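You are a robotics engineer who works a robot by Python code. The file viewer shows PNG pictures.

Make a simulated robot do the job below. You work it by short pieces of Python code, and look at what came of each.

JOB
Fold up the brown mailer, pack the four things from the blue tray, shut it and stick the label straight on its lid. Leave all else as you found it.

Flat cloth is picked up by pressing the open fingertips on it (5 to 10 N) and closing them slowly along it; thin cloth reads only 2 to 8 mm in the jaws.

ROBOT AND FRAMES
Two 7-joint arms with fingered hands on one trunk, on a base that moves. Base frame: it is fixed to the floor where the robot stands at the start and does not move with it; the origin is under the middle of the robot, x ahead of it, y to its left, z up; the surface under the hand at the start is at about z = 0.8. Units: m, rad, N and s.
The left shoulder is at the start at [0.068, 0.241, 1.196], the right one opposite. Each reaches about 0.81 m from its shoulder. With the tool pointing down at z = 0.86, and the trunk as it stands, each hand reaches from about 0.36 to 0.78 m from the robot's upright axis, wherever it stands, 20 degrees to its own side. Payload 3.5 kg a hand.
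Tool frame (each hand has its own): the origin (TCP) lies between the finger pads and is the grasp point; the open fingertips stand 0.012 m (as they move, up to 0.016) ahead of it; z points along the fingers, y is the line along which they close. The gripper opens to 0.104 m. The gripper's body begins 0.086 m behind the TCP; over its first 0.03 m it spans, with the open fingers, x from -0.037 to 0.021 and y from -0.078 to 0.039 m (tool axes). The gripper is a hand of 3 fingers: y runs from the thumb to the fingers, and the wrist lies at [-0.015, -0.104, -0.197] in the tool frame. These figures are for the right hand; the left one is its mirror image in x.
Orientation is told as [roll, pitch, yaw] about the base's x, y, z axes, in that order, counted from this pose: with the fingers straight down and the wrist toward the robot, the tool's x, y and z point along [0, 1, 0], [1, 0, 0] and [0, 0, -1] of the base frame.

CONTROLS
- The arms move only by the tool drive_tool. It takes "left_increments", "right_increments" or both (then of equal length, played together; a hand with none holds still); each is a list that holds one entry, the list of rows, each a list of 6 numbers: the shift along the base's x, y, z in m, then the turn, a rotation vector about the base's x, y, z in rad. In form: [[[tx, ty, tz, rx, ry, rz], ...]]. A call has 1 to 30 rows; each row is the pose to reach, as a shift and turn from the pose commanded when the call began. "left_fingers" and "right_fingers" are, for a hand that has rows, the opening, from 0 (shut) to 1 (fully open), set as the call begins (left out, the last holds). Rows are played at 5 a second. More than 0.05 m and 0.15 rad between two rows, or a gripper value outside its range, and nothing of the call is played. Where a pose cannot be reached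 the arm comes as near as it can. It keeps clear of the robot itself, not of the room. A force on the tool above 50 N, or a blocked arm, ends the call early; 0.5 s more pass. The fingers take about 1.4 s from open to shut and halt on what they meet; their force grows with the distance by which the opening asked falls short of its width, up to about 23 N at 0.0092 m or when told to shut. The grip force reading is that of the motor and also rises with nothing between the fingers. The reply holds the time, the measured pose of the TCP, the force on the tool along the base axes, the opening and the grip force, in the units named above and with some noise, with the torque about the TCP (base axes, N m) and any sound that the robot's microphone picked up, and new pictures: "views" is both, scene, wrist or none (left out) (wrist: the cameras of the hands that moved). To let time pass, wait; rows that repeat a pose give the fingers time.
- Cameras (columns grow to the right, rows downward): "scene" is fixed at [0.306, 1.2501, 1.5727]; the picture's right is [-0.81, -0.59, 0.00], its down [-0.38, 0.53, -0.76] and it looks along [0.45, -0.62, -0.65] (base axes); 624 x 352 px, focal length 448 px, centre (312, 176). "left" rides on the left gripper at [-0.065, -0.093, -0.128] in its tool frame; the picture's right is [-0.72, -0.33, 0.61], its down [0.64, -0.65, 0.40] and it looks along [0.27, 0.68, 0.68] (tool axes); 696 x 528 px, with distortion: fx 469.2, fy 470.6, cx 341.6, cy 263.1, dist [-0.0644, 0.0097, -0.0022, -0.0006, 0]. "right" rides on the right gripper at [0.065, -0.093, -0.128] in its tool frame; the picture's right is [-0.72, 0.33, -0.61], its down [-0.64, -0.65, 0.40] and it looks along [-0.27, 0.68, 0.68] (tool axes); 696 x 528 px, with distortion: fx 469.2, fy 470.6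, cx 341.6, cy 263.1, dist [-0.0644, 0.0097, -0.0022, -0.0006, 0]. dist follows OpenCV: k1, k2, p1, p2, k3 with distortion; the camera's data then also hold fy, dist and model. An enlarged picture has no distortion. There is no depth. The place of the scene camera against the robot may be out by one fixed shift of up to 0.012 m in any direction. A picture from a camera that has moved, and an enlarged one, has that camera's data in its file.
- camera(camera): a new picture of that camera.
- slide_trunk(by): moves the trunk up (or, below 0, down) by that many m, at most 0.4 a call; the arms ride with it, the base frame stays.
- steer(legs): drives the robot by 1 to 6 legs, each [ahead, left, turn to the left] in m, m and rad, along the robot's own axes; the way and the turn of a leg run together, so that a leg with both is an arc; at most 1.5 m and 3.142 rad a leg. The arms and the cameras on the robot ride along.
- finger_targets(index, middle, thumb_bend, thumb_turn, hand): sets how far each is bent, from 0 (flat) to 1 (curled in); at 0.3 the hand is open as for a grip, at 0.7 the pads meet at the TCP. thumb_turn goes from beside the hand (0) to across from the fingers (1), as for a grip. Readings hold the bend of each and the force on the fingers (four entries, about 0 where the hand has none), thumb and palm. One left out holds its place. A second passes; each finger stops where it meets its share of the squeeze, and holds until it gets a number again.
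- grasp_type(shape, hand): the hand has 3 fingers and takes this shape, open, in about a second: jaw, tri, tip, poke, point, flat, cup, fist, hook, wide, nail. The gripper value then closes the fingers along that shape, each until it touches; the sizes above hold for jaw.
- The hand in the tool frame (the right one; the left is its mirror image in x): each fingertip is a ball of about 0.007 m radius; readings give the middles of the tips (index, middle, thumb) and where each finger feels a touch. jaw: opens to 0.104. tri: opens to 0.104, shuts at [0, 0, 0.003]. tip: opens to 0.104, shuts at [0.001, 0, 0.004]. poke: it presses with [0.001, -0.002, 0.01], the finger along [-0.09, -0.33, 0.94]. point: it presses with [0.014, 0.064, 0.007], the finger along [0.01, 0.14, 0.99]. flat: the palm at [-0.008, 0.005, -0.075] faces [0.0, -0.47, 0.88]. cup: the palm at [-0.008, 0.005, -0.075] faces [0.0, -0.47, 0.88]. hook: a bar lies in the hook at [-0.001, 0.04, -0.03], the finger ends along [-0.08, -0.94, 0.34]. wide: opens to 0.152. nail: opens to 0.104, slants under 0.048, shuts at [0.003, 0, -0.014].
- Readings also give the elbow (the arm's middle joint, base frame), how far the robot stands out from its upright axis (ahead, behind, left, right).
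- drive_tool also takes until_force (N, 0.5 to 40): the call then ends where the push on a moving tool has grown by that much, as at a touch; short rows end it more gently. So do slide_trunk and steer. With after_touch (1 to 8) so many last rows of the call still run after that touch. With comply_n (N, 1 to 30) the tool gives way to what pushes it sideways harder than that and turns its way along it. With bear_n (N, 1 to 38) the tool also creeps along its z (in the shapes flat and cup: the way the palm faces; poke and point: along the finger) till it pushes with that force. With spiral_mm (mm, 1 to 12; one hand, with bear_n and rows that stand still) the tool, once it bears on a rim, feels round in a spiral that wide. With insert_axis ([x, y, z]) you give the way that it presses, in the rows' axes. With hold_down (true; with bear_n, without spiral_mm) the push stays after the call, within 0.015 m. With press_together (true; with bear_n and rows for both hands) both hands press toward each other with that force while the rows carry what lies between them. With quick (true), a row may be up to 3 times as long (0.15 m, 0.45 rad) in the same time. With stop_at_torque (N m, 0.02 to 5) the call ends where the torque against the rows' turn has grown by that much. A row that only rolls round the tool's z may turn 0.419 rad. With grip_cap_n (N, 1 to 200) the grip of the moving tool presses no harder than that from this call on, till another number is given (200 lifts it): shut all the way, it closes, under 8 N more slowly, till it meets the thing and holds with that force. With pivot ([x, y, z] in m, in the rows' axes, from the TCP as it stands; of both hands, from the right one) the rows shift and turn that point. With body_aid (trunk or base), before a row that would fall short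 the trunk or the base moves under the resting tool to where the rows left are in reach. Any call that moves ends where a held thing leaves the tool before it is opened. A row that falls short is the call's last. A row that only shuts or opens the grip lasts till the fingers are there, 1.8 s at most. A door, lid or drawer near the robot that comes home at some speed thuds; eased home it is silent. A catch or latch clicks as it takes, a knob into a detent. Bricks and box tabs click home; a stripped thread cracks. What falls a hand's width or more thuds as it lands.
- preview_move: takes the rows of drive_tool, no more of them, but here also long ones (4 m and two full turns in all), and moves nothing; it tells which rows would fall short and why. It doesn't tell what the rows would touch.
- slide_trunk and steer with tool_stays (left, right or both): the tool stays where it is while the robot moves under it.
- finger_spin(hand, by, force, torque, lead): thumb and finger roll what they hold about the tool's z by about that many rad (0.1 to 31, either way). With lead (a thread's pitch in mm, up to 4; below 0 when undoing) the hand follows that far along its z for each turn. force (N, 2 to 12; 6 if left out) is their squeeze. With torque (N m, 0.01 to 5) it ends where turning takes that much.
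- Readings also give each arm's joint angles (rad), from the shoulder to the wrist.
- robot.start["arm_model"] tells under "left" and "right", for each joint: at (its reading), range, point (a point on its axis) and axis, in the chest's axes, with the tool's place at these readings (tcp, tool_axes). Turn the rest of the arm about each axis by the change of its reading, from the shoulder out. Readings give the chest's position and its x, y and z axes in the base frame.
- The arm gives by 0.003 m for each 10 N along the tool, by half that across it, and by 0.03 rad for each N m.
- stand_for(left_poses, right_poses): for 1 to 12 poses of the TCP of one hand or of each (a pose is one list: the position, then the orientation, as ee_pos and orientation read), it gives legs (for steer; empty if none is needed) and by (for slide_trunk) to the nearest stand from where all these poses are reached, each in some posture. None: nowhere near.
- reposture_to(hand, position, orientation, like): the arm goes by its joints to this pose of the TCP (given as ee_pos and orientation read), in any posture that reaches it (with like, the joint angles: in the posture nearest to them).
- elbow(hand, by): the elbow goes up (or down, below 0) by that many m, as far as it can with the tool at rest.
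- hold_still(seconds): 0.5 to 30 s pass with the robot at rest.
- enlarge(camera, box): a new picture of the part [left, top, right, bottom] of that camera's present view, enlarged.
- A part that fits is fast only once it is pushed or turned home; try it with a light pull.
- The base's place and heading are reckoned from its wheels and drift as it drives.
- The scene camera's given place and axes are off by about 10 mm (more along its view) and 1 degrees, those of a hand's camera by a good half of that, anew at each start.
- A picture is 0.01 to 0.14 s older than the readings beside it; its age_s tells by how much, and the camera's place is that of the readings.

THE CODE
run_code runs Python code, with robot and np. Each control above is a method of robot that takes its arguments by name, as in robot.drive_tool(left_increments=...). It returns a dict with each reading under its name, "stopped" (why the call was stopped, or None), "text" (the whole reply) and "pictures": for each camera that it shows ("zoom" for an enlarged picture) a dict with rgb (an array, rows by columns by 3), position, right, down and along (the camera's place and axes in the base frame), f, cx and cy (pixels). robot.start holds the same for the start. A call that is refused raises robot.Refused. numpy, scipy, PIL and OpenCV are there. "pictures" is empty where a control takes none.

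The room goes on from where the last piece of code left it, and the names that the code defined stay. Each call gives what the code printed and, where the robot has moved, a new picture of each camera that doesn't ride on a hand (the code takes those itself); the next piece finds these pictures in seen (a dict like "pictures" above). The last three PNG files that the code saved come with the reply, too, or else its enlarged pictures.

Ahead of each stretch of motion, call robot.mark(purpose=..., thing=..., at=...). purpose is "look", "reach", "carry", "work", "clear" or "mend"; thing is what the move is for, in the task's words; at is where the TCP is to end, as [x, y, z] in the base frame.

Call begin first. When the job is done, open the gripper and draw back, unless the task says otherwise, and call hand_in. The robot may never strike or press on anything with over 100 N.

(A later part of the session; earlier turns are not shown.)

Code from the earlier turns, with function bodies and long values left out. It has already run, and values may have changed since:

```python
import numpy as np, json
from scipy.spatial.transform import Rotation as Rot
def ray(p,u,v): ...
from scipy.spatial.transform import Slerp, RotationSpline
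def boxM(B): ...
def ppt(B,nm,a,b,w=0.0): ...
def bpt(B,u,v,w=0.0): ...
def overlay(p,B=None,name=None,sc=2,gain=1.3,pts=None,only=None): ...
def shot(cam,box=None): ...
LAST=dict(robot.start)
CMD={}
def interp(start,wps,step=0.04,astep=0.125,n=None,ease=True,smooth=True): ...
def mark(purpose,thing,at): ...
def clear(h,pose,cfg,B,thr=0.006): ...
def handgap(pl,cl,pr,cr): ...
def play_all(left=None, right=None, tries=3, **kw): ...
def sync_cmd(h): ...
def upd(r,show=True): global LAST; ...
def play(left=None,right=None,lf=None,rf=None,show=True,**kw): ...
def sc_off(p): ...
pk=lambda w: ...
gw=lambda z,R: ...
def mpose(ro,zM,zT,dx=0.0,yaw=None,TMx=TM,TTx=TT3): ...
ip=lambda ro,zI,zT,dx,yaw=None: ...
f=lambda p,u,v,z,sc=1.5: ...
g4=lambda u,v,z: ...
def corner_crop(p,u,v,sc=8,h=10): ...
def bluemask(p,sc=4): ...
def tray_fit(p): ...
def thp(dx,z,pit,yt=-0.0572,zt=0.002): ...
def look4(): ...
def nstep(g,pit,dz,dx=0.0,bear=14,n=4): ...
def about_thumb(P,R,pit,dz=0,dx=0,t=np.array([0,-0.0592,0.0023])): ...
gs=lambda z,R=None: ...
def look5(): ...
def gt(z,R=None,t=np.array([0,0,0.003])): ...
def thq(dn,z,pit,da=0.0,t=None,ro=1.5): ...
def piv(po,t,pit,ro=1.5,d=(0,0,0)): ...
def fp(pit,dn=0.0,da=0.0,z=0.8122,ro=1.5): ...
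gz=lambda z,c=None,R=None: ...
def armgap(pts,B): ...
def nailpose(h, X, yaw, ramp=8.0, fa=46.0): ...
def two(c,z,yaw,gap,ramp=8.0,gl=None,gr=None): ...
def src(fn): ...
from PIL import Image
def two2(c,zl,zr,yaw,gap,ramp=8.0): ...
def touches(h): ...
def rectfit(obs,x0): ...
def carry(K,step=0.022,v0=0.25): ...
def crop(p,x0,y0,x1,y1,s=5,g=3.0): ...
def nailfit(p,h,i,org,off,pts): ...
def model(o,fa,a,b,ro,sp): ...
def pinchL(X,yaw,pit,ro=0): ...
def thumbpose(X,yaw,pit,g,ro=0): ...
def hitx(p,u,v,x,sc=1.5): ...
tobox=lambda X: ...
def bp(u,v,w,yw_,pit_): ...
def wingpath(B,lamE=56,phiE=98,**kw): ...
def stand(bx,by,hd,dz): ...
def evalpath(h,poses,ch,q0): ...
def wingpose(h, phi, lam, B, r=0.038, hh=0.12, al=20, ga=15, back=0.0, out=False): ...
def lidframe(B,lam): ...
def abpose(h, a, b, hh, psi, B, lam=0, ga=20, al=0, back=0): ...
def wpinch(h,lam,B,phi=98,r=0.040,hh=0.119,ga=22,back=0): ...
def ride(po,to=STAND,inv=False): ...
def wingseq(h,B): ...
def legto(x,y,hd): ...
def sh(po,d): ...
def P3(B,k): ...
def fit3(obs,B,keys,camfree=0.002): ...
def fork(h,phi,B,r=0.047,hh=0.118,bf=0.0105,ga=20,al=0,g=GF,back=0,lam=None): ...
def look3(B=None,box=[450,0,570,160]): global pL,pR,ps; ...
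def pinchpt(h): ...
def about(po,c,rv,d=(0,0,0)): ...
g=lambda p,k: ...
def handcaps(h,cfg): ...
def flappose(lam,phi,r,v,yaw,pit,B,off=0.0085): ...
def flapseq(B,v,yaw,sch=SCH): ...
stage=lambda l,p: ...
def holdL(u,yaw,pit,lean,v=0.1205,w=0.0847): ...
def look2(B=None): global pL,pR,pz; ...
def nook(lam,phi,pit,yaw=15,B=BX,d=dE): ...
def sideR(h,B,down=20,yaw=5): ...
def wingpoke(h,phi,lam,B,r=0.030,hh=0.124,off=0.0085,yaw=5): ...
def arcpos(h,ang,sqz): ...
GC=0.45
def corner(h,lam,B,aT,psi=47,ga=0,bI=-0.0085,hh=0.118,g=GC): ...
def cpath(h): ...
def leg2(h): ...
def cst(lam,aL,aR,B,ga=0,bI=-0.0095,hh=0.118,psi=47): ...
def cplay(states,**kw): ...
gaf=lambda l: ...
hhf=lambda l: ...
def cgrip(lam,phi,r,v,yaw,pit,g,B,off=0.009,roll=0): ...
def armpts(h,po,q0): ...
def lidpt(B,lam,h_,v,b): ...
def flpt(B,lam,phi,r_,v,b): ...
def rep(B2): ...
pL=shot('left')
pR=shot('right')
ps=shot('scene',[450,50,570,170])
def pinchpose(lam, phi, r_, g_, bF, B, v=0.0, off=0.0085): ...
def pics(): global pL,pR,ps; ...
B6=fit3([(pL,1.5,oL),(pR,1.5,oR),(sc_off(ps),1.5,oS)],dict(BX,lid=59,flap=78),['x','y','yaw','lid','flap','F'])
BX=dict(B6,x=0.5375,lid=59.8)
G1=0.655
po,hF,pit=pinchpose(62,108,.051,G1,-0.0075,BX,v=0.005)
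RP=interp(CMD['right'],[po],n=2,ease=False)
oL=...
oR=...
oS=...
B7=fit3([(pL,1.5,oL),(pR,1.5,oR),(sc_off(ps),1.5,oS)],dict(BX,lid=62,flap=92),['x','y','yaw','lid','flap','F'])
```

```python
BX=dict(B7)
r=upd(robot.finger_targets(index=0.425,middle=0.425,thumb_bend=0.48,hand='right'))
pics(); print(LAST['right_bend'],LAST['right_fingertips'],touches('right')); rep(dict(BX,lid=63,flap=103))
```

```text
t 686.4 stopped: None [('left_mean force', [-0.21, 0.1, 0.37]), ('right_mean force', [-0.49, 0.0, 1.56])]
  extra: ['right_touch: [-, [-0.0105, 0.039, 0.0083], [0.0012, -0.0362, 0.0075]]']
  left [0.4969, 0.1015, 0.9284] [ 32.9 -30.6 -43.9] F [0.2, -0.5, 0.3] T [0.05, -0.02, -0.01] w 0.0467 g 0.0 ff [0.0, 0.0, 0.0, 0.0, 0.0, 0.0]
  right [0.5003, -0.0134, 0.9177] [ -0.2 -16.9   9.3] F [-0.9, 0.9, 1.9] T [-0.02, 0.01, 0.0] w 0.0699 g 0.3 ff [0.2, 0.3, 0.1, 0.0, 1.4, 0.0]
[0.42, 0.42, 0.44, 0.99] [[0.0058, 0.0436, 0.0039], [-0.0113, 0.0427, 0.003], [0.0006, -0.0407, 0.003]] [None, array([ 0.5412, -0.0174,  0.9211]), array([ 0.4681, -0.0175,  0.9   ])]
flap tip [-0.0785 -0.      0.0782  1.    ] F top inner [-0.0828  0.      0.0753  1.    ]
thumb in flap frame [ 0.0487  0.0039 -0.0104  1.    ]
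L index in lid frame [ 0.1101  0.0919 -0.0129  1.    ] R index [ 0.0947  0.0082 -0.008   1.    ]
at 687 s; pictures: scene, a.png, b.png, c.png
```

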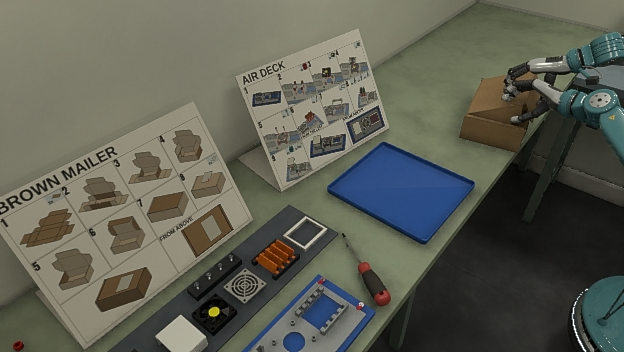

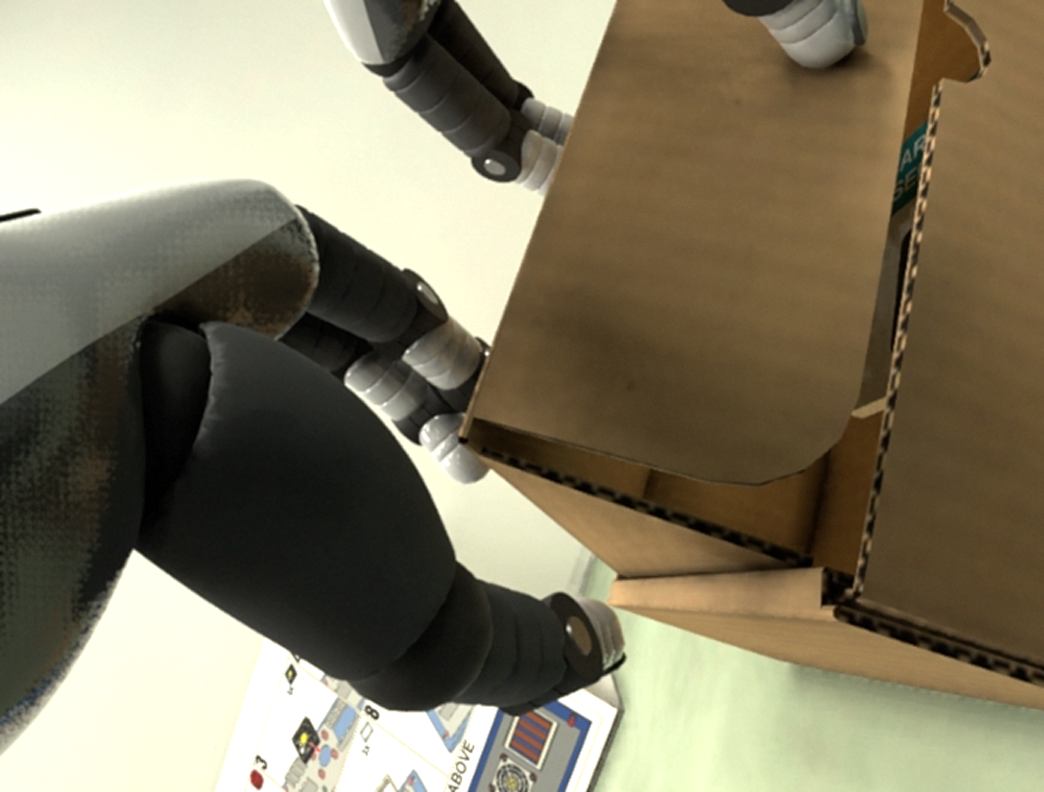

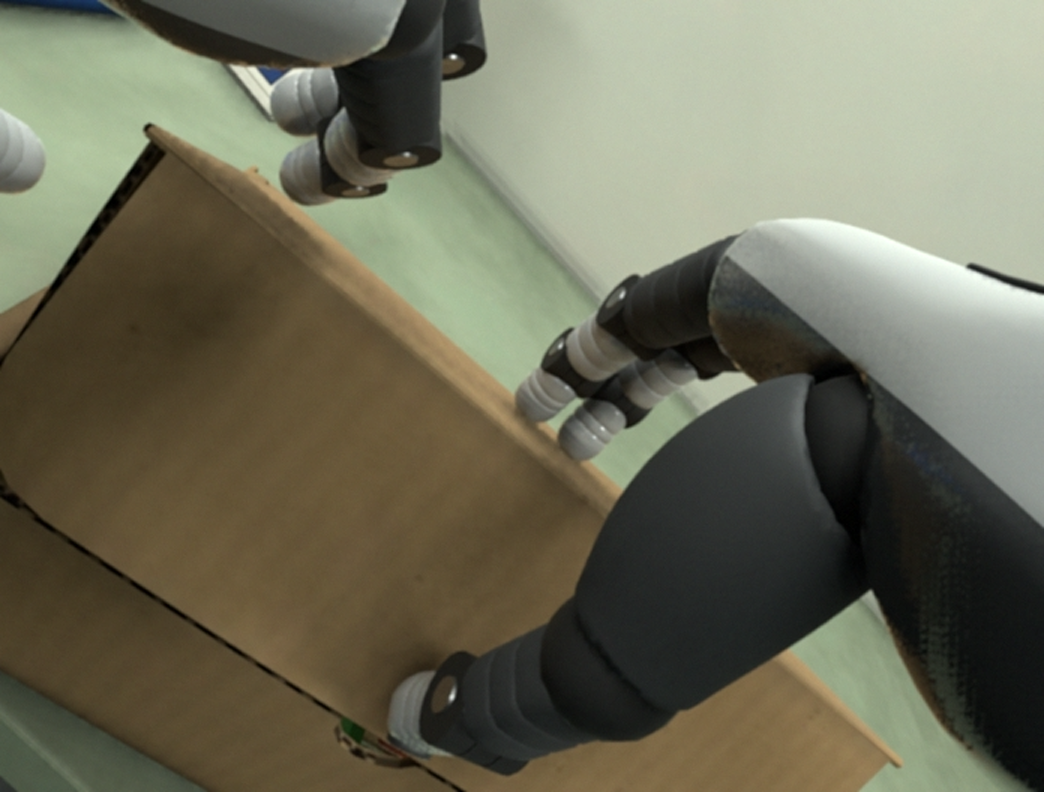

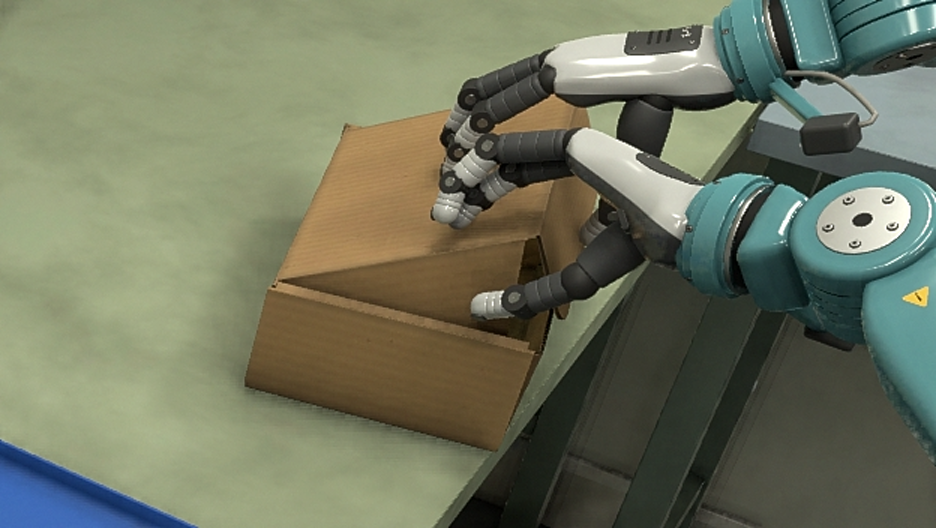

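```python
oL=[(('flap',0,0.107,-0.0015),(475,417)),(('flap',0.046,0.106,-0.0015),(760,483)),(('flap',0.060,0.101,-0.0015),(808,468)),(('flap',0.067,0.087,-0.0015),(856,410)),
    (('F',0.0753,-0.1208,0),(860,593)),(('F',0.0753,-0.012,0),(938,84)),(('box',-0.0775,0.1145,0.0777),(822,567)),(('box',-0.0775,0.1235,0.0777),(823,605))]
oR=[(('lid',0.157,-0.1115,-0.0015),(902,766)),(('lid',0.157,0.1115,-0.0015),(148,123)),(('F',0.0753,-0.012,0),(338,720)),(('box',0.080,0.122,0.0765),(252,169))]
oS=[(('box',0.081,0.1247,0.0),(246,385)),(('box',-0.081,0.1247,0.0),(496,451)),(('box',0.080,0.122,0.0765),(272,286)),(('box',0.080,-0.122,0.0765),(346,125)),(('lid',0.157,0.1115,-0.0015),(538,237))]
B8=fit3([(pL,1.5,oL),(pR,1.5,oR),(sc_off(ps),1.5,oS)],dict(BX,flap=100),['x','y','yaw','lid','flap','F'])
rep(B8); print(LAST['text'][:1500])
print((np.linalg.inv(boxM(B8))@np.r_[ppt(B8,'flap',0.067,0,-0.0015),1]).round(4))
```

```text
{'x': 0.5456, 'y': -0.0083, 'yaw': 9.6257, 'lid': 64.1926, 'flap': 100.5347, 'F': 86.6947} cam offs [ 1.5  0.2  1.2 -4.   2.7  0.5  1.1 -3.2  3. ]
  res [0.5 7.3 0.8 0.5 1.2 0.4 2.  1.1 0.3 1.7 0.5 1.  1.4 2.  0.4 1.1 0.5]
flap tip [-0.0815 -0.      0.0758  1.    ] F top inner [-0.0828  0.      0.0753  1.    ]
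thumb in flap frame [ 0.0462  0.0033 -0.0104  1.    ]
L index in lid frame [ 0.1118  0.0916 -0.0142  1.    ] R index [ 0.0962  0.0081 -0.0092  1.    ]
t: 686.4
left_ee_pos: [0.4969, 0.1015, 0.9284]
left_orientation: [0.575, -0.534, -0.767]
left_contact_force: [0.2, -0.5, 0.3]
left_mean force: [-0.21, 0.1, 0.37]
left_wrist_torque: [0.05, -0.02, -0.01]
left_gripper_width: 0.0467
left_grip_force: 0.0
left_shape: jaw
left_bend: [0.52, 0.52, 0.52, 1.0]
left_finger forces: [0.0, 0.0, 0.0, 0.0, 0.0, 0.0]
left_fingertips: [[-0.0056, 0.0298, 0.0041], [0.0106, 0.0301, 0.0035], [0.0002, -0.0314, 0.003]]
left_joint angles: [0.794, 0.553, -0.942, 1.777, -0.056, -0.707, 0.428]
left_elbow: [0.1038, 0.3517, 0.9947]
right_ee_pos: [0.5003, -0.0134, 0.9177]
right_orientation: [-0.004, -0.295, 0.162]
right_contact_force: [-0.9, 0.9, 1.9]
right_mean force: [-0.49, 0.0, 1.56]
right_wrist_torque: [-0.02, 0.01, 0.0]
right_gripper_width: 0.0699
right_grip_force: 0.3
right_shape: fingers
right_bend: [0.42, 0.42, 0.44, 0.99]
right_finger forces: [0.2, 0.3, 0.1, 0.0, 1.4, 0.0]
right_fingertips: [[0.0058, 0.0436, 0.0039], [-0.0113, 0.0427, 0.003], [0.0006, -0.0407, 0.003]]
right_touch: [-, [-0.0105, 0.039, 0.0083], [0.0012, -0.0362, 0.0075]]
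right_joint angles: [1.031, 0.173, -1.049, 1.503, 0.098, -1.264, 0.969]
right_elbow: [0.2075, -0.2906, 1.0246]
trunk travel left (down, up): [-0.295, 0.459]
robot x, y, heading: [-0.1192, -0.0423, 0.059]
stands out: [0.681, 0.24, 0.454, 0.338]
chest position: [-0.0733, -0.0375, 1.201]
chest axes: [[0.9898, 0.0564, -0.1306], [-0.0569, 0.9984, 0.0], [0.1304, 0.0075, 0.9914]]
stops so far: 1, the hardest at 51 N
[-0.0804  0.      0.0796  1.    ]
at 687 s; pictures: none, as the robot has not moved
```

```python
BX=dict(B8)
r=upd(robot.finger_targets(thumb_bend=0.54,hand='right'))
pics(); print(LAST['right_bend'],LAST['right_fingertips'],touches('right')); rep(dict(BX,flap=106))
pz=shot('left',[520,0,660,105]); Image.fromarray(np.clip(pz['rgb']*1.9,0,255).astype('uint8')).save('/tmp/d.png')
```

```text
t 688.1 stopped: None [('left_mean force', [0.17, -0.04, -0.15]), ('right_mean force', [-0.42, 0.1, 2.1])]
  extra: ['right_touch: [[0.0055, 0.0405, 0.0075], [-0.0103, 0.0408, 0.0092], [0.0005, -0.0343, 0.0073]]']
  left [0.4968, 0.1015, 0.9286] [ 33.  -30.5 -44. ] F [0.7, -0.5, -0.1] T [-0.02, 0.0, 0.02] w 0.0467 g 0.0 ff [0.0, 0.0, 0.0, 0.0, 0.0, 0.0]
  right [0.5001, -0.0137, 0.9178] [ -0.1 -16.8   9.1] F [-1.9, -1.2, 3.1] T [0.03, -0.1, -0.01] w 0.0698 g 2.1 ff [0.7, 1.9, 0.0, 0.1, 1.5, 0.1]
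[0.41, 0.41, 0.45, 0.99] [[0.006, 0.045, 0.004], [-0.0112, 0.0453, 0.005], [0.0, -0.0403, 0.0031]] [array([ 0.5397, -0.0018,  0.9223]), array([ 0.5429, -0.0173,  0.9208]), array([ 0.4697, -0.0181,  0.9009])]
flap tip [-0.0749  0.      0.0741  1.    ] F top inner [-0.0828  0.      0.0753  1.    ]
thumb in flap frame [ 0.0448  0.0026 -0.0147  1.    ]
L index in lid frame [ 0.112   0.0916 -0.0143  1.    ] R index [ 0.0953  0.0079 -0.01    1.    ]
at 688 s; pictures: scene, b.png, c.png, d.png
```

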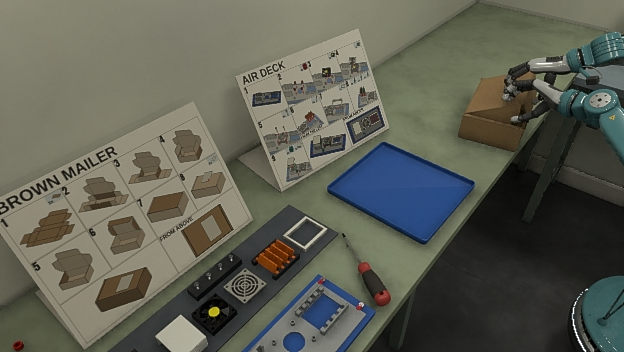

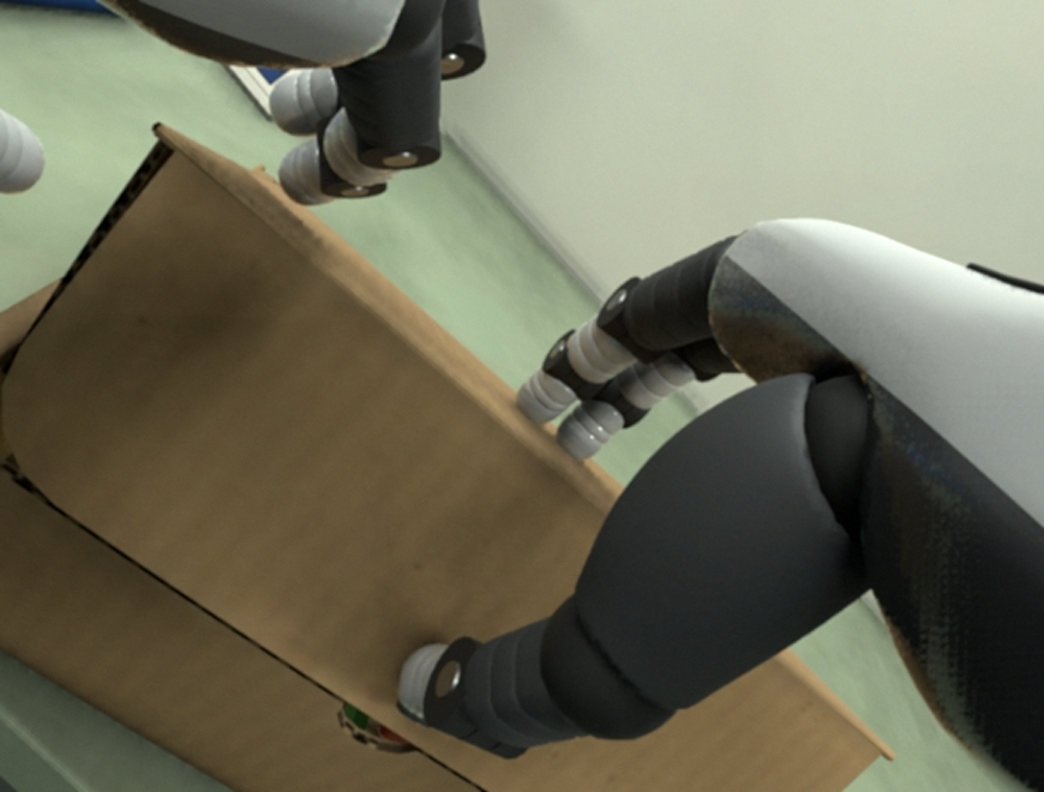

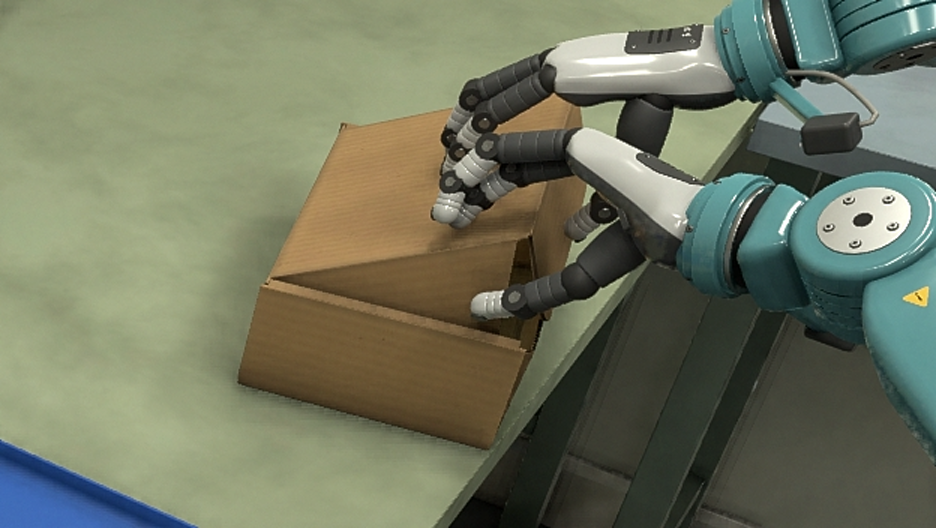

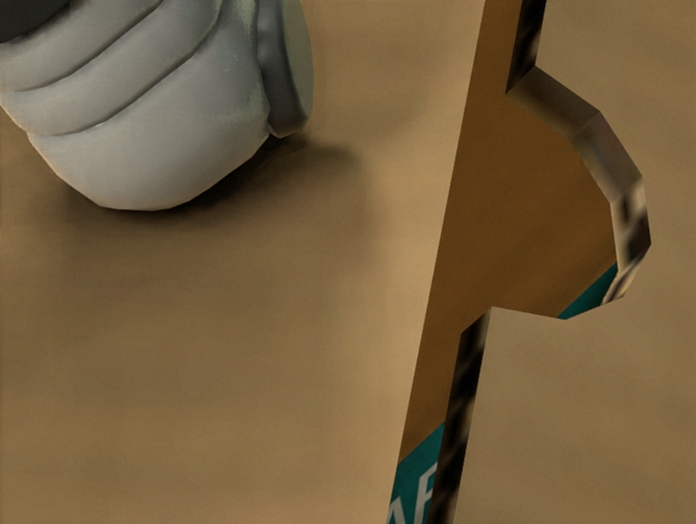

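```python
r=robot.camera(camera='left'); print({k:r[k] for k in r if k.startswith('right') or k=='t'})
upd(r,False)
pL=shot('left'); overlay(pL,BX,'/tmp/a.png',1.5,1.7,None,['zz'])
```

```text
{}
at 688 s; pictures: a.png
```

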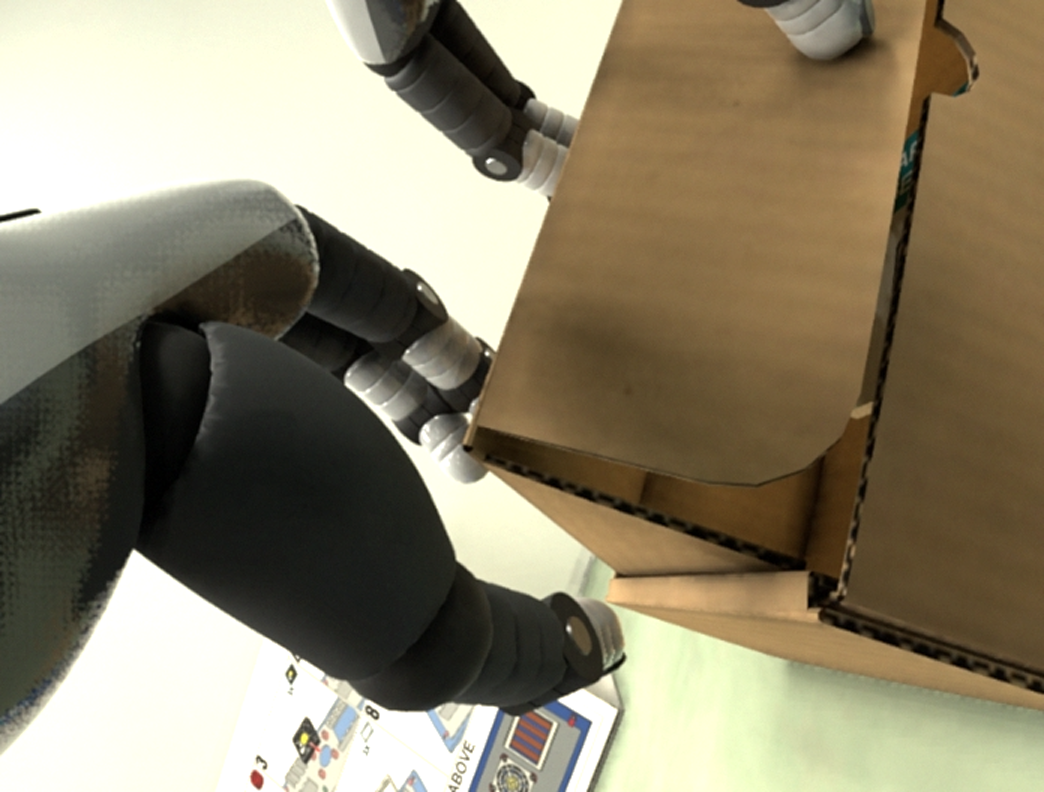

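```python
oL=[(('flap',0,0.107,-0.0015),(478,426)),(('flap',0.046,0.106,-0.0015),(757,484)),(('flap',0.060,0.101,-0.0015),(804,469)),(('flap',0.067,0.087,-0.0015),(852,414)),
    (('F',0.0753,-0.1208,0),(843,596)),(('F',0.0753,-0.012,0),(927,96)),(('box',-0.0775,0.1145,0.0777),(806,570)),(('box',-0.0775,0.1235,0.0777),(808,608))]
oR=[(('lid',0.157,-0.1115,-0.0015),(893,757)),(('lid',0.157,0.1115,-0.0015),(157,123)),(('F',0.0753,-0.012,0),(340,703)),(('box',0.080,0.122,0.0765),(262,166))]
oS=[(('box',0.081,0.1247,0.0),(239,382)),(('box',-0.081,0.1247,0.0),(489,449)),(('box',0.080,0.122,0.0765),(265,283)),(('box',0.080,-0.122,0.0765),(343,124)),(('lid',0.157,0.1115,-0.0015),(532,235))]
B9=fit3([(pL,1.5,oL),(pR,1.5,oR),(sc_off(ps),1.5,oS)],dict(BX,flap=100),['x','y','yaw','lid','flap','F'])
rep(B9)
print((np.linalg.inv(boxM(B9))@np.r_[ppt(B9,'flap',0.067,0,-0.0015),1]).round(4))
# two-view check of the edge against the wall's top: planes through each camera and the edge lines
def plane(p,uv1,uv2,sc=1.5):
    a=ray(p,(uv1[0]+.5)/sc-.5,(uv1[1]+.5)/sc-.5); b=ray(p,(uv2[0]+.5)/sc-.5,(uv2[1]+.5)/sc-.5); return a,b
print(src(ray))
pz=shot('right',[120,400,320,528]); Image.fromarray(np.clip(pz['rgb']*1.7,0,255).astype('uint8')).save('/tmp/b.png')
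Mi=np.linalg.inv(boxM(B9)); print('cams in box',(Mi@np.r_[pL['position'],1]).round(3),(Mi@np.r_[pR['position'],1]).round(3))
```

```text
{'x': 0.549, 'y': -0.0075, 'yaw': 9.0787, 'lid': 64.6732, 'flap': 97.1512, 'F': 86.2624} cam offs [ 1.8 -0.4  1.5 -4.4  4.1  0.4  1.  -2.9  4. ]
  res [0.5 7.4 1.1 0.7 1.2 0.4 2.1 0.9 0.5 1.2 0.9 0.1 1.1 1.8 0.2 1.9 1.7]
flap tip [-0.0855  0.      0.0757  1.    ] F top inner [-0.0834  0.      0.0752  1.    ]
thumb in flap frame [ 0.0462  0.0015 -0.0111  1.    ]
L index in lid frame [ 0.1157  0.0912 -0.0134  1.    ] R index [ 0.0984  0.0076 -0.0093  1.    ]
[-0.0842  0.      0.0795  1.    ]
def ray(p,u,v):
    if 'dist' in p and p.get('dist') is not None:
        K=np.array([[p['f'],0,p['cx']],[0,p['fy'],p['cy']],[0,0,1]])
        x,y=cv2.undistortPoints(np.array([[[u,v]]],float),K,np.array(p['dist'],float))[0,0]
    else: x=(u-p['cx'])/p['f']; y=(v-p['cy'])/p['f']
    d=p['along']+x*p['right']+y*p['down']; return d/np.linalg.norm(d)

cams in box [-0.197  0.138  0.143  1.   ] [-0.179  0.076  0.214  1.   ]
at 688 s; pictures: b.png
```

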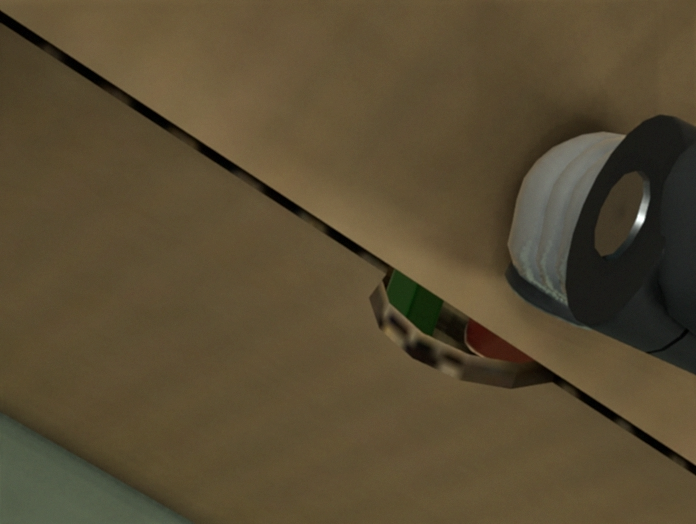

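```python
BX=dict(B9,wL=89,wR=89,flap=96)
print(robot.preview_move(right_increments=[[[0,0,0,0,0,0]]])['text'])
res=[]
for u in (-0.01,0.01):
  for yaw in (-30,-45,-60):
    for pit in (10,25):
      for lean in (10,20):
        po=holdL(u,yaw,pit,lean,v=0.1212); q,e,m,pts=armpts('left',po,LAST['left_joint angles'])
        d=po[1]@(np.array([0.09,-0.33,0.94])); db=boxM(BX)[:3,:3].T@d
        print(u,yaw,pit,lean,clear('left',po,'poke',BX,0.004),handgap(po,'poke',CMD['right'],0.65),'e%.3f m%.2f d%.2f'%(e,m,np.linalg.norm(pts[5]-pts[1])),db.round(2))
```

```text
every row is in reach
right fingertips at the last pose, as now bent (base frame): [[0.544, 0.0, 0.926], [0.547, -0.017, 0.925], [0.464, -0.018, 0.902]]
-0.01 -30 10 10 ['lid/index1- -2', 'wL/index1- -3', 'sL/index2+ 2', 'tL/index2- -0', 'iL/index2+ 1'] (np.float64(0.04), 'cam', 'cam') e0.000 m0.92 d0.48 [-0.1  -0.01 -1.  ]
-0.01 -30 10 20 ['lid/index1- 4', 'wL/index2- 1', 'sL/index2+ 2', 'tL/index2- -0', 'iL/index2+ 1'] (np.float64(0.06), 'cam', 'cam') e0.000 m0.98 d0.49 [-0.1  -0.19 -0.98]
-0.01 -30 25 10 ['lid/index1- 2', 'wL/index2- 1', 'sL/index2+ 2', 'tL/index2- -0', 'iL/index2+ 1'] (np.float64(0.054), 'cam', 'cam') e0.000 m0.97 d0.46 [ 0.13 -0.14 -0.98]
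-0.01 -30 25 20 ['wL/index2- 1', 'sL/index2+ 2', 'tL/index2- -0', 'iL/index2+ 1'] (np.float64(0.069), 'cam', 'cam') e0.000 m1.00 d0.47 [ 0.13 -0.31 -0.94]
-0.01 -45 10 10 ['lid/index1- -3', 'wL/index1- -4', 'sL/index2+ 2', 'tL/index2- -0', 'iL/index2+ 1'] (np.float64(0.076), 'cam', 'cam') e0.000 m0.98 d0.50 [-0.05  0.   -1.  ]
-0.01 -45 10 20 ['lid/index1- 3', 'wL/index2- 1', 'sL/index2+ 2', 'tL/index2- -0', 'iL/index2+ 1'] (np.float64(0.096), 'cam', 'cam') e0.000 m1.00 d0.51 [-0.05 -0.17 -0.98]
-0.01 -45 25 10 ['lid/index1- 3', 'wL/index2- 1', 'sL/index2+ 2', 'tL/index2- -0', 'iL/index2+ 1'] (np.float64(0.095), 'cam', 'cam') e0.000 m0.78 d0.49 [ 0.13 -0.18 -0.98]
-0.01 -45 25 20 ['wL/index2- 1', 'sL/index2+ 2', 'tL/index2- -0', 'iL/index2+ 1'] (np.float64(0.105), 'index0', 'index2') e0.000 m0.88 d0.50 [ 0.13 -0.34 -0.93]
-0.01 -60 10 10 ['lid/index1- -5', 'wL/index1- -5', 'sL/index2+ 2', 'tL/index2- -0', 'iL/index2+ 1'] (np.float64(0.089), 'index0', 'index2') e0.000 m0.91 d0.53 [-0.    0.01 -1.  ]
-0.01 -60 10 20 ['lid/index1- 2', 'wL/index1- 0', 'sL/index2+ 2', 'tL/index2- -0', 'iL/index2+ 1'] (np.float64(0.096), 'index0', 'index2') e0.000 m0.83 d0.54 [-0.   -0.16 -0.99]
-0.01 -60 25 10 ['lid/index1- 3', 'wL/index2- 1', 'sL/index2+ 2', 'tL/index2- -0', 'iL/index2+ 1'] (np.float64(0.098), 'index0', 'index2') e0.000 m0.49 d0.53 [ 0.13 -0.21 -0.97]
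-0.01 -60 25 20 ['wL/index2- 1', 'sL/index2+ 2', 'tL/index2- -0', 'iL/index2+ 1'] (np.float64(0.105), 'index2', 'index2') e0.000 m0.67 d0.54 [ 0.13 -0.38 -0.92]
0.01 -30 10 10 ['lid/index1- 0', 'wL/index1- -1', 'sL/index2+ 2', 'tL/index2- -0', 'iL/index2+ 1'] (np.float64(0.05), 'cam', 'cam') e0.000 m0.88 d0.50 [-0.1  -0.01 -1.  ]
0.01 -30 10 20 ['wL/index2- 1', 'sL/index2+ 2', 'tL/index2- -0', 'iL/index2+ 1'] (np.float64(0.068), 'cam', 'cam') e0.000 m0.94 d0.51 [-0.1  -0.19 -0.98]
0.01 -30 25 10 ['lid/index1- 3', 'wL/index2- 1', 'sL/index2+ 2', 'tL/index2- -0', 'iL/index2+ 1'] (np.float64(0.058), 'cam', 'cam') e0.000 m0.94 d0.48 [ 0.13 -0.14 -0.98]
0.01 -30 25 20 ['wL/index2- 1', 'sL/index2+ 2', 'tL/index2- -0', 'iL/index2+ 1'] (np.float64(0.073), 'cam', 'cam') e0.000 m0.98 d0.49 [ 0.13 -0.31 -0.94]
0.01 -45 10 10 ['lid/index1- -1', 'wL/index1- -2', 'sL/index2+ 2', 'tL/index2- -0', 'iL/index2+ 1'] (np.float64(0.084), 'cam', 'cam') e0.000 m0.91 d0.52 [-0.05  0.   -1.  ]
0.01 -45 10 20 ['lid/index1- 4', 'wL/index2- 1', 'sL/index2+ 2', 'tL/index2- -0', 'iL/index2+ 1'] (np.float64(0.1), 'index0', 'index2') e0.000 m0.93 d0.53 [-0.05 -0.17 -0.98]
0.01 -45 25 10 ['lid/index1- 4', 'wL/index2- 1', 'sL/index2+ 2', 'tL/index2- -0', 'iL/index2+ 1'] (np.float64(0.099), 'index0', 'index2') e0.000 m0.61 d0.51 [ 0.13 -0.18 -0.98]
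0.01 -45 25 20 ['wL/index2- 1', 'sL/index2+ 2', 'tL/index2- -0', 'iL/index2+ 1'] (np.float64(0.106), 'index1', 'index2') e0.000 m0.79 d0.52 [ 0.13 -0.34 -0.93]
0.01 -60 10 10 ['lid/index1- -2', 'wL/index1- -2', 'sL/index2+ 2', 'tL/index2- -0', 'iL/index2+ 1'] (np.float64(0.091), 'index0', 'index2') e0.000 m0.80 d0.55 [-0.    0.01 -1.  ]
0.01 -60 10 20 ['lid/index1- 3', 'wL/index2- 1', 'sL/index2+ 2', 'tL/index2- -0', 'iL/index2+ 1'] (np.float64(0.098), 'index0', 'index2') e0.000 m0.70 d0.56 [-0.   -0.16 -0.99]
0.01 -60 25 10 ['wL/index2- 1', 'sL/index2+ 2', 'tL/index2- -0', 'iL/index2+ 1'] (np.float64(0.1), 'index0', 'index2') e0.000 m0.50 d0.55 [ 0.13 -0.21 -0.97]
0.01 -60 25 20 ['wL/index2- 1', 'sL/index2+ 2', 'tL/index2- -0', 'iL/index2+ 1'] (np.float64(0.106), 'index1', 'index2') e0.000 m0.66 d0.56 [ 0.13 -0.38 -0.92]
at 688 s; pictures: scene
```

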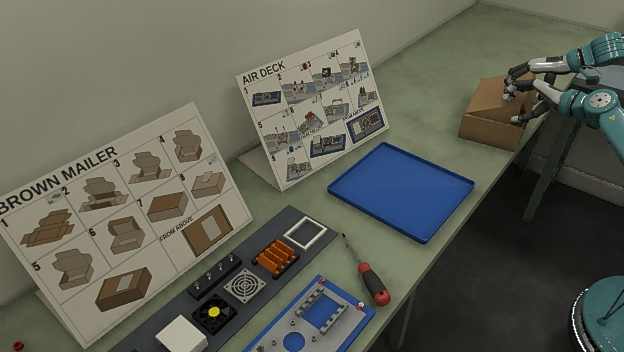

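```python
Mb=boxM(BX); U,V,W=Mb[:3,0],Mb[:3,1],Mb[:3,2]
HP=holdL(-0.01,-45,25,14,v=0.1215); HA=sh(HP,W*0.010+V*0.002)
mid=(CMD['left'][0]+V*0.036+W*0.004,Slerp([0,1],Rot.from_matrix([CMD['left'][1],HP[1]]))(0.5).as_matrix())
print(clear('left',mid,GC,BX,0.01),clear('left',mid,'poke',BX,0.01),clear('left',mid,1.0,BX,0.01))
mark('reach','left wall of the brown mailer',HP[0])
r=play_all(left=interp(CMD['left'],[mid],n=3,ease=False),show=False)
upd(robot.grasp_type(shape='poke',hand='left'),False)
LP=interp(CMD['left'],[HA],step=0.015,n=4); print([clear('left',p,'poke',BX,0.004) for p in LP])
r=play_all(left=LP)
pics(); print(LAST['right_bend'],LAST['right_fingertips'],touches('right'))
overlay(pL,BX,'/tmp/a.png',1.5,1.5,[bpt(BX,-0.01,0.1215,0.0777)],['tL','sL','F','flap','wL'])
```

```text
[] [] []
[[], [], [], ['wL/index2- 3']]
t 692.2 stopped: None []
  extra: ['right_touch: [[0.0073, 0.0392, 0.0091], [-0.0114, 0.0394, 0.0092], [0.0016, -0.0357, 0.0072]]']
  left [0.5202, 0.1181, 0.8984] [-12.2 -34.7 -30. ] F [-0.8, -1.2, -0.1] T [-0.02, 0.04, -0.02] w 0.0001 g 0.1 ff [0.0, 0.0, 0.0, 0.1, 0.0, 0.0]
  right [0.5013, -0.014, 0.9171] [ -0.1 -16.8   9. ] F [0.0, -0.5, 2.8] T [0.02, -0.08, -0.01] w 0.0682 g 2.5 ff [1.9, 1.5, 0.0, 0.1, 1.9, 0.0]
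[0.42, 0.42, 0.45, 0.99] [[0.0068, 0.0431, 0.005], [-0.0111, 0.0428, 0.0047], [0.0, -0.0403, 0.0031]] [array([ 0.5398, -0.0005,  0.9197]), array([ 0.543 , -0.019 ,  0.9197]), array([ 0.4694, -0.0174,  0.8999])]
at 692 s; pictures: scene, b.png, c.png, a.png
```

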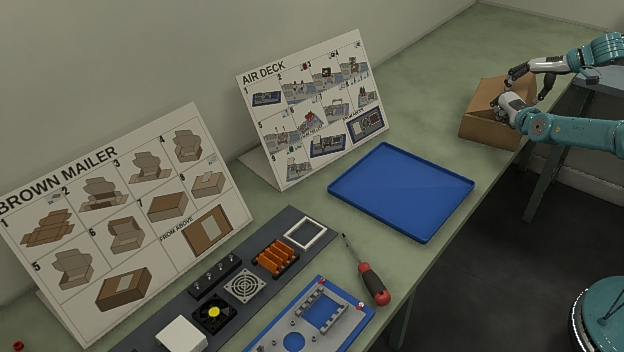

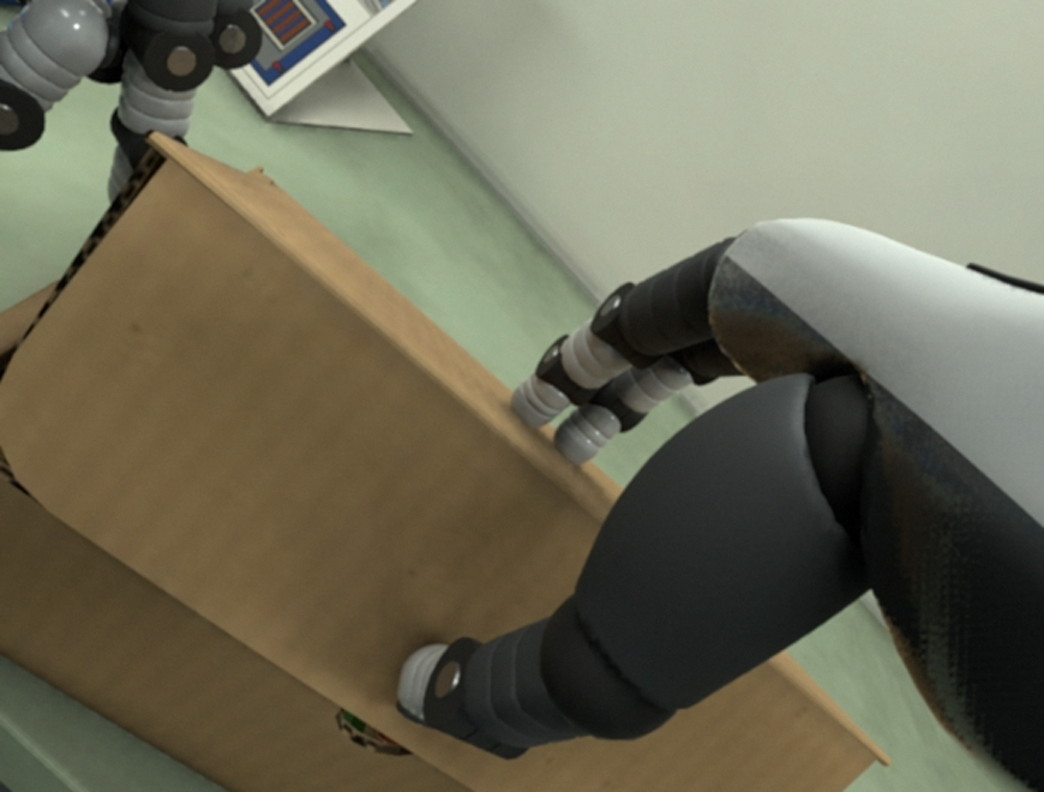

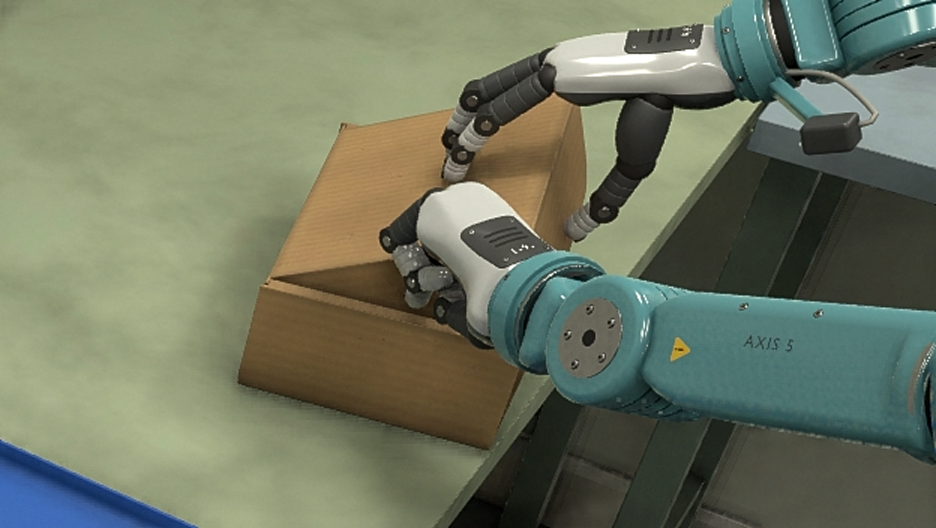

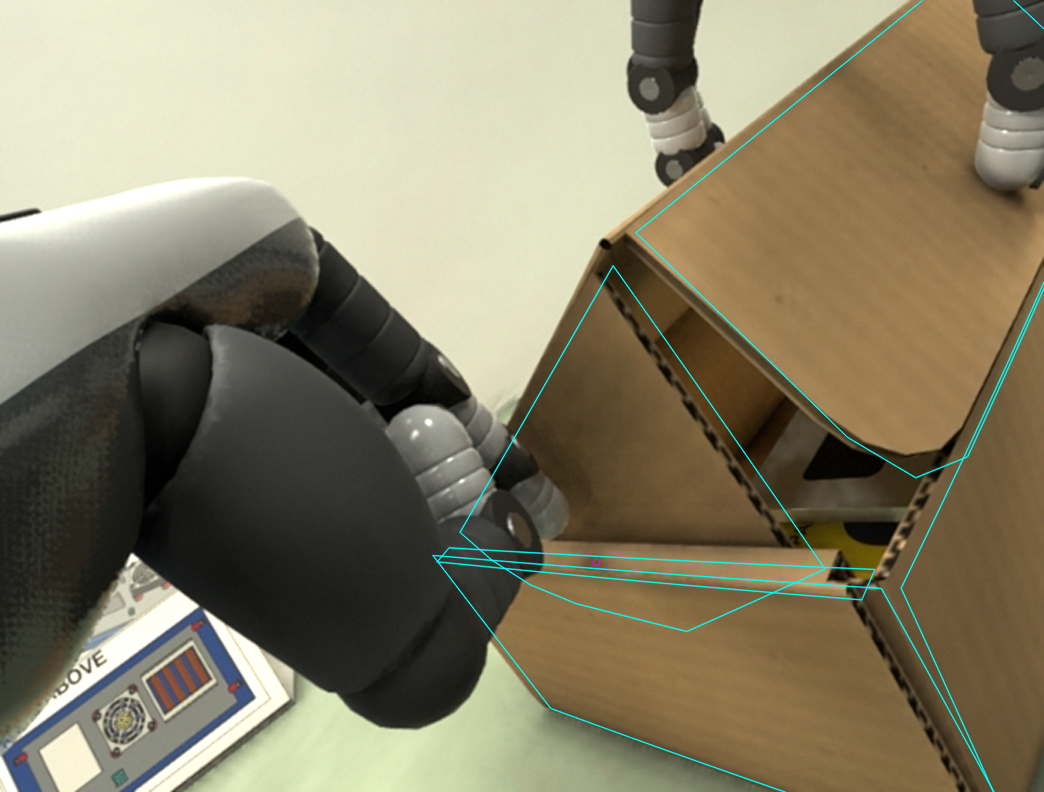

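```python
mark('work','brown mailer, held down while the flap is tucked',HP[0])
p1=sh(HP,W*0.002-V*0.001)
r=play_all(left=[sh(HP,W*0.005),p1],show=False)
r=play(left=[p1]*4,bear_n=18,hold_down=True,insert_axis=[0,0,-1])
print(sync_cmd('left')); print(touches('left'),(np.linalg.inv(Mb)@np.r_[touches('left')[0],1]).round(4) if touches('left') and touches('left')[0] is not None else None)
pics()
```

```text
t 694.5 stopped: stopped in row 4 (right hand): the held thing left the tool; the commanded pose is now the measured one [('left_mean force', [-2.09, 0.88, 8.85]), ('right_mean force', [-0.33, -0.32, 1.84])]
  extra: ['left_touch: [[-0.0019, 0.0003, 0.0083], -, -]', 'right_touch: [[0.006, 0.0402, 0.0074], [-0.0117, 0.04, 0.0079], [0.0008, -0.0331, 0.0065]]', 'stopped in row 4 (right hand): the held thing left the tool; the commanded pose is now the measured one']
  left [0.5208, 0.114, 0.8847] [-12.4 -35.6 -30.1] F [0.7, 0.7, 2.3] T [0.01, -0.01, 0.02] w 0.0001 g 0.0 ff [2.9, 0.1, 0.0, 0.1, 0.0, 0.0]
  right [0.5002, -0.0143, 0.9171] [ -0.1 -16.8   9.1] F [-0.9, -0.8, 1.4] T [-0.01, -0.04, 0.01] w 0.0686 g 1.5 ff [0.5, 1.2, 0.1, 0.0, 1.6, 0.0]
[-0.0007 -0.0012 -0.0005]
[array([0.5231, 0.1085, 0.8786]), None, None] [-0.0072  0.1186  0.0776  1.    ]
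at 694 s; pictures: scene, a.png, b.png, c.png
```

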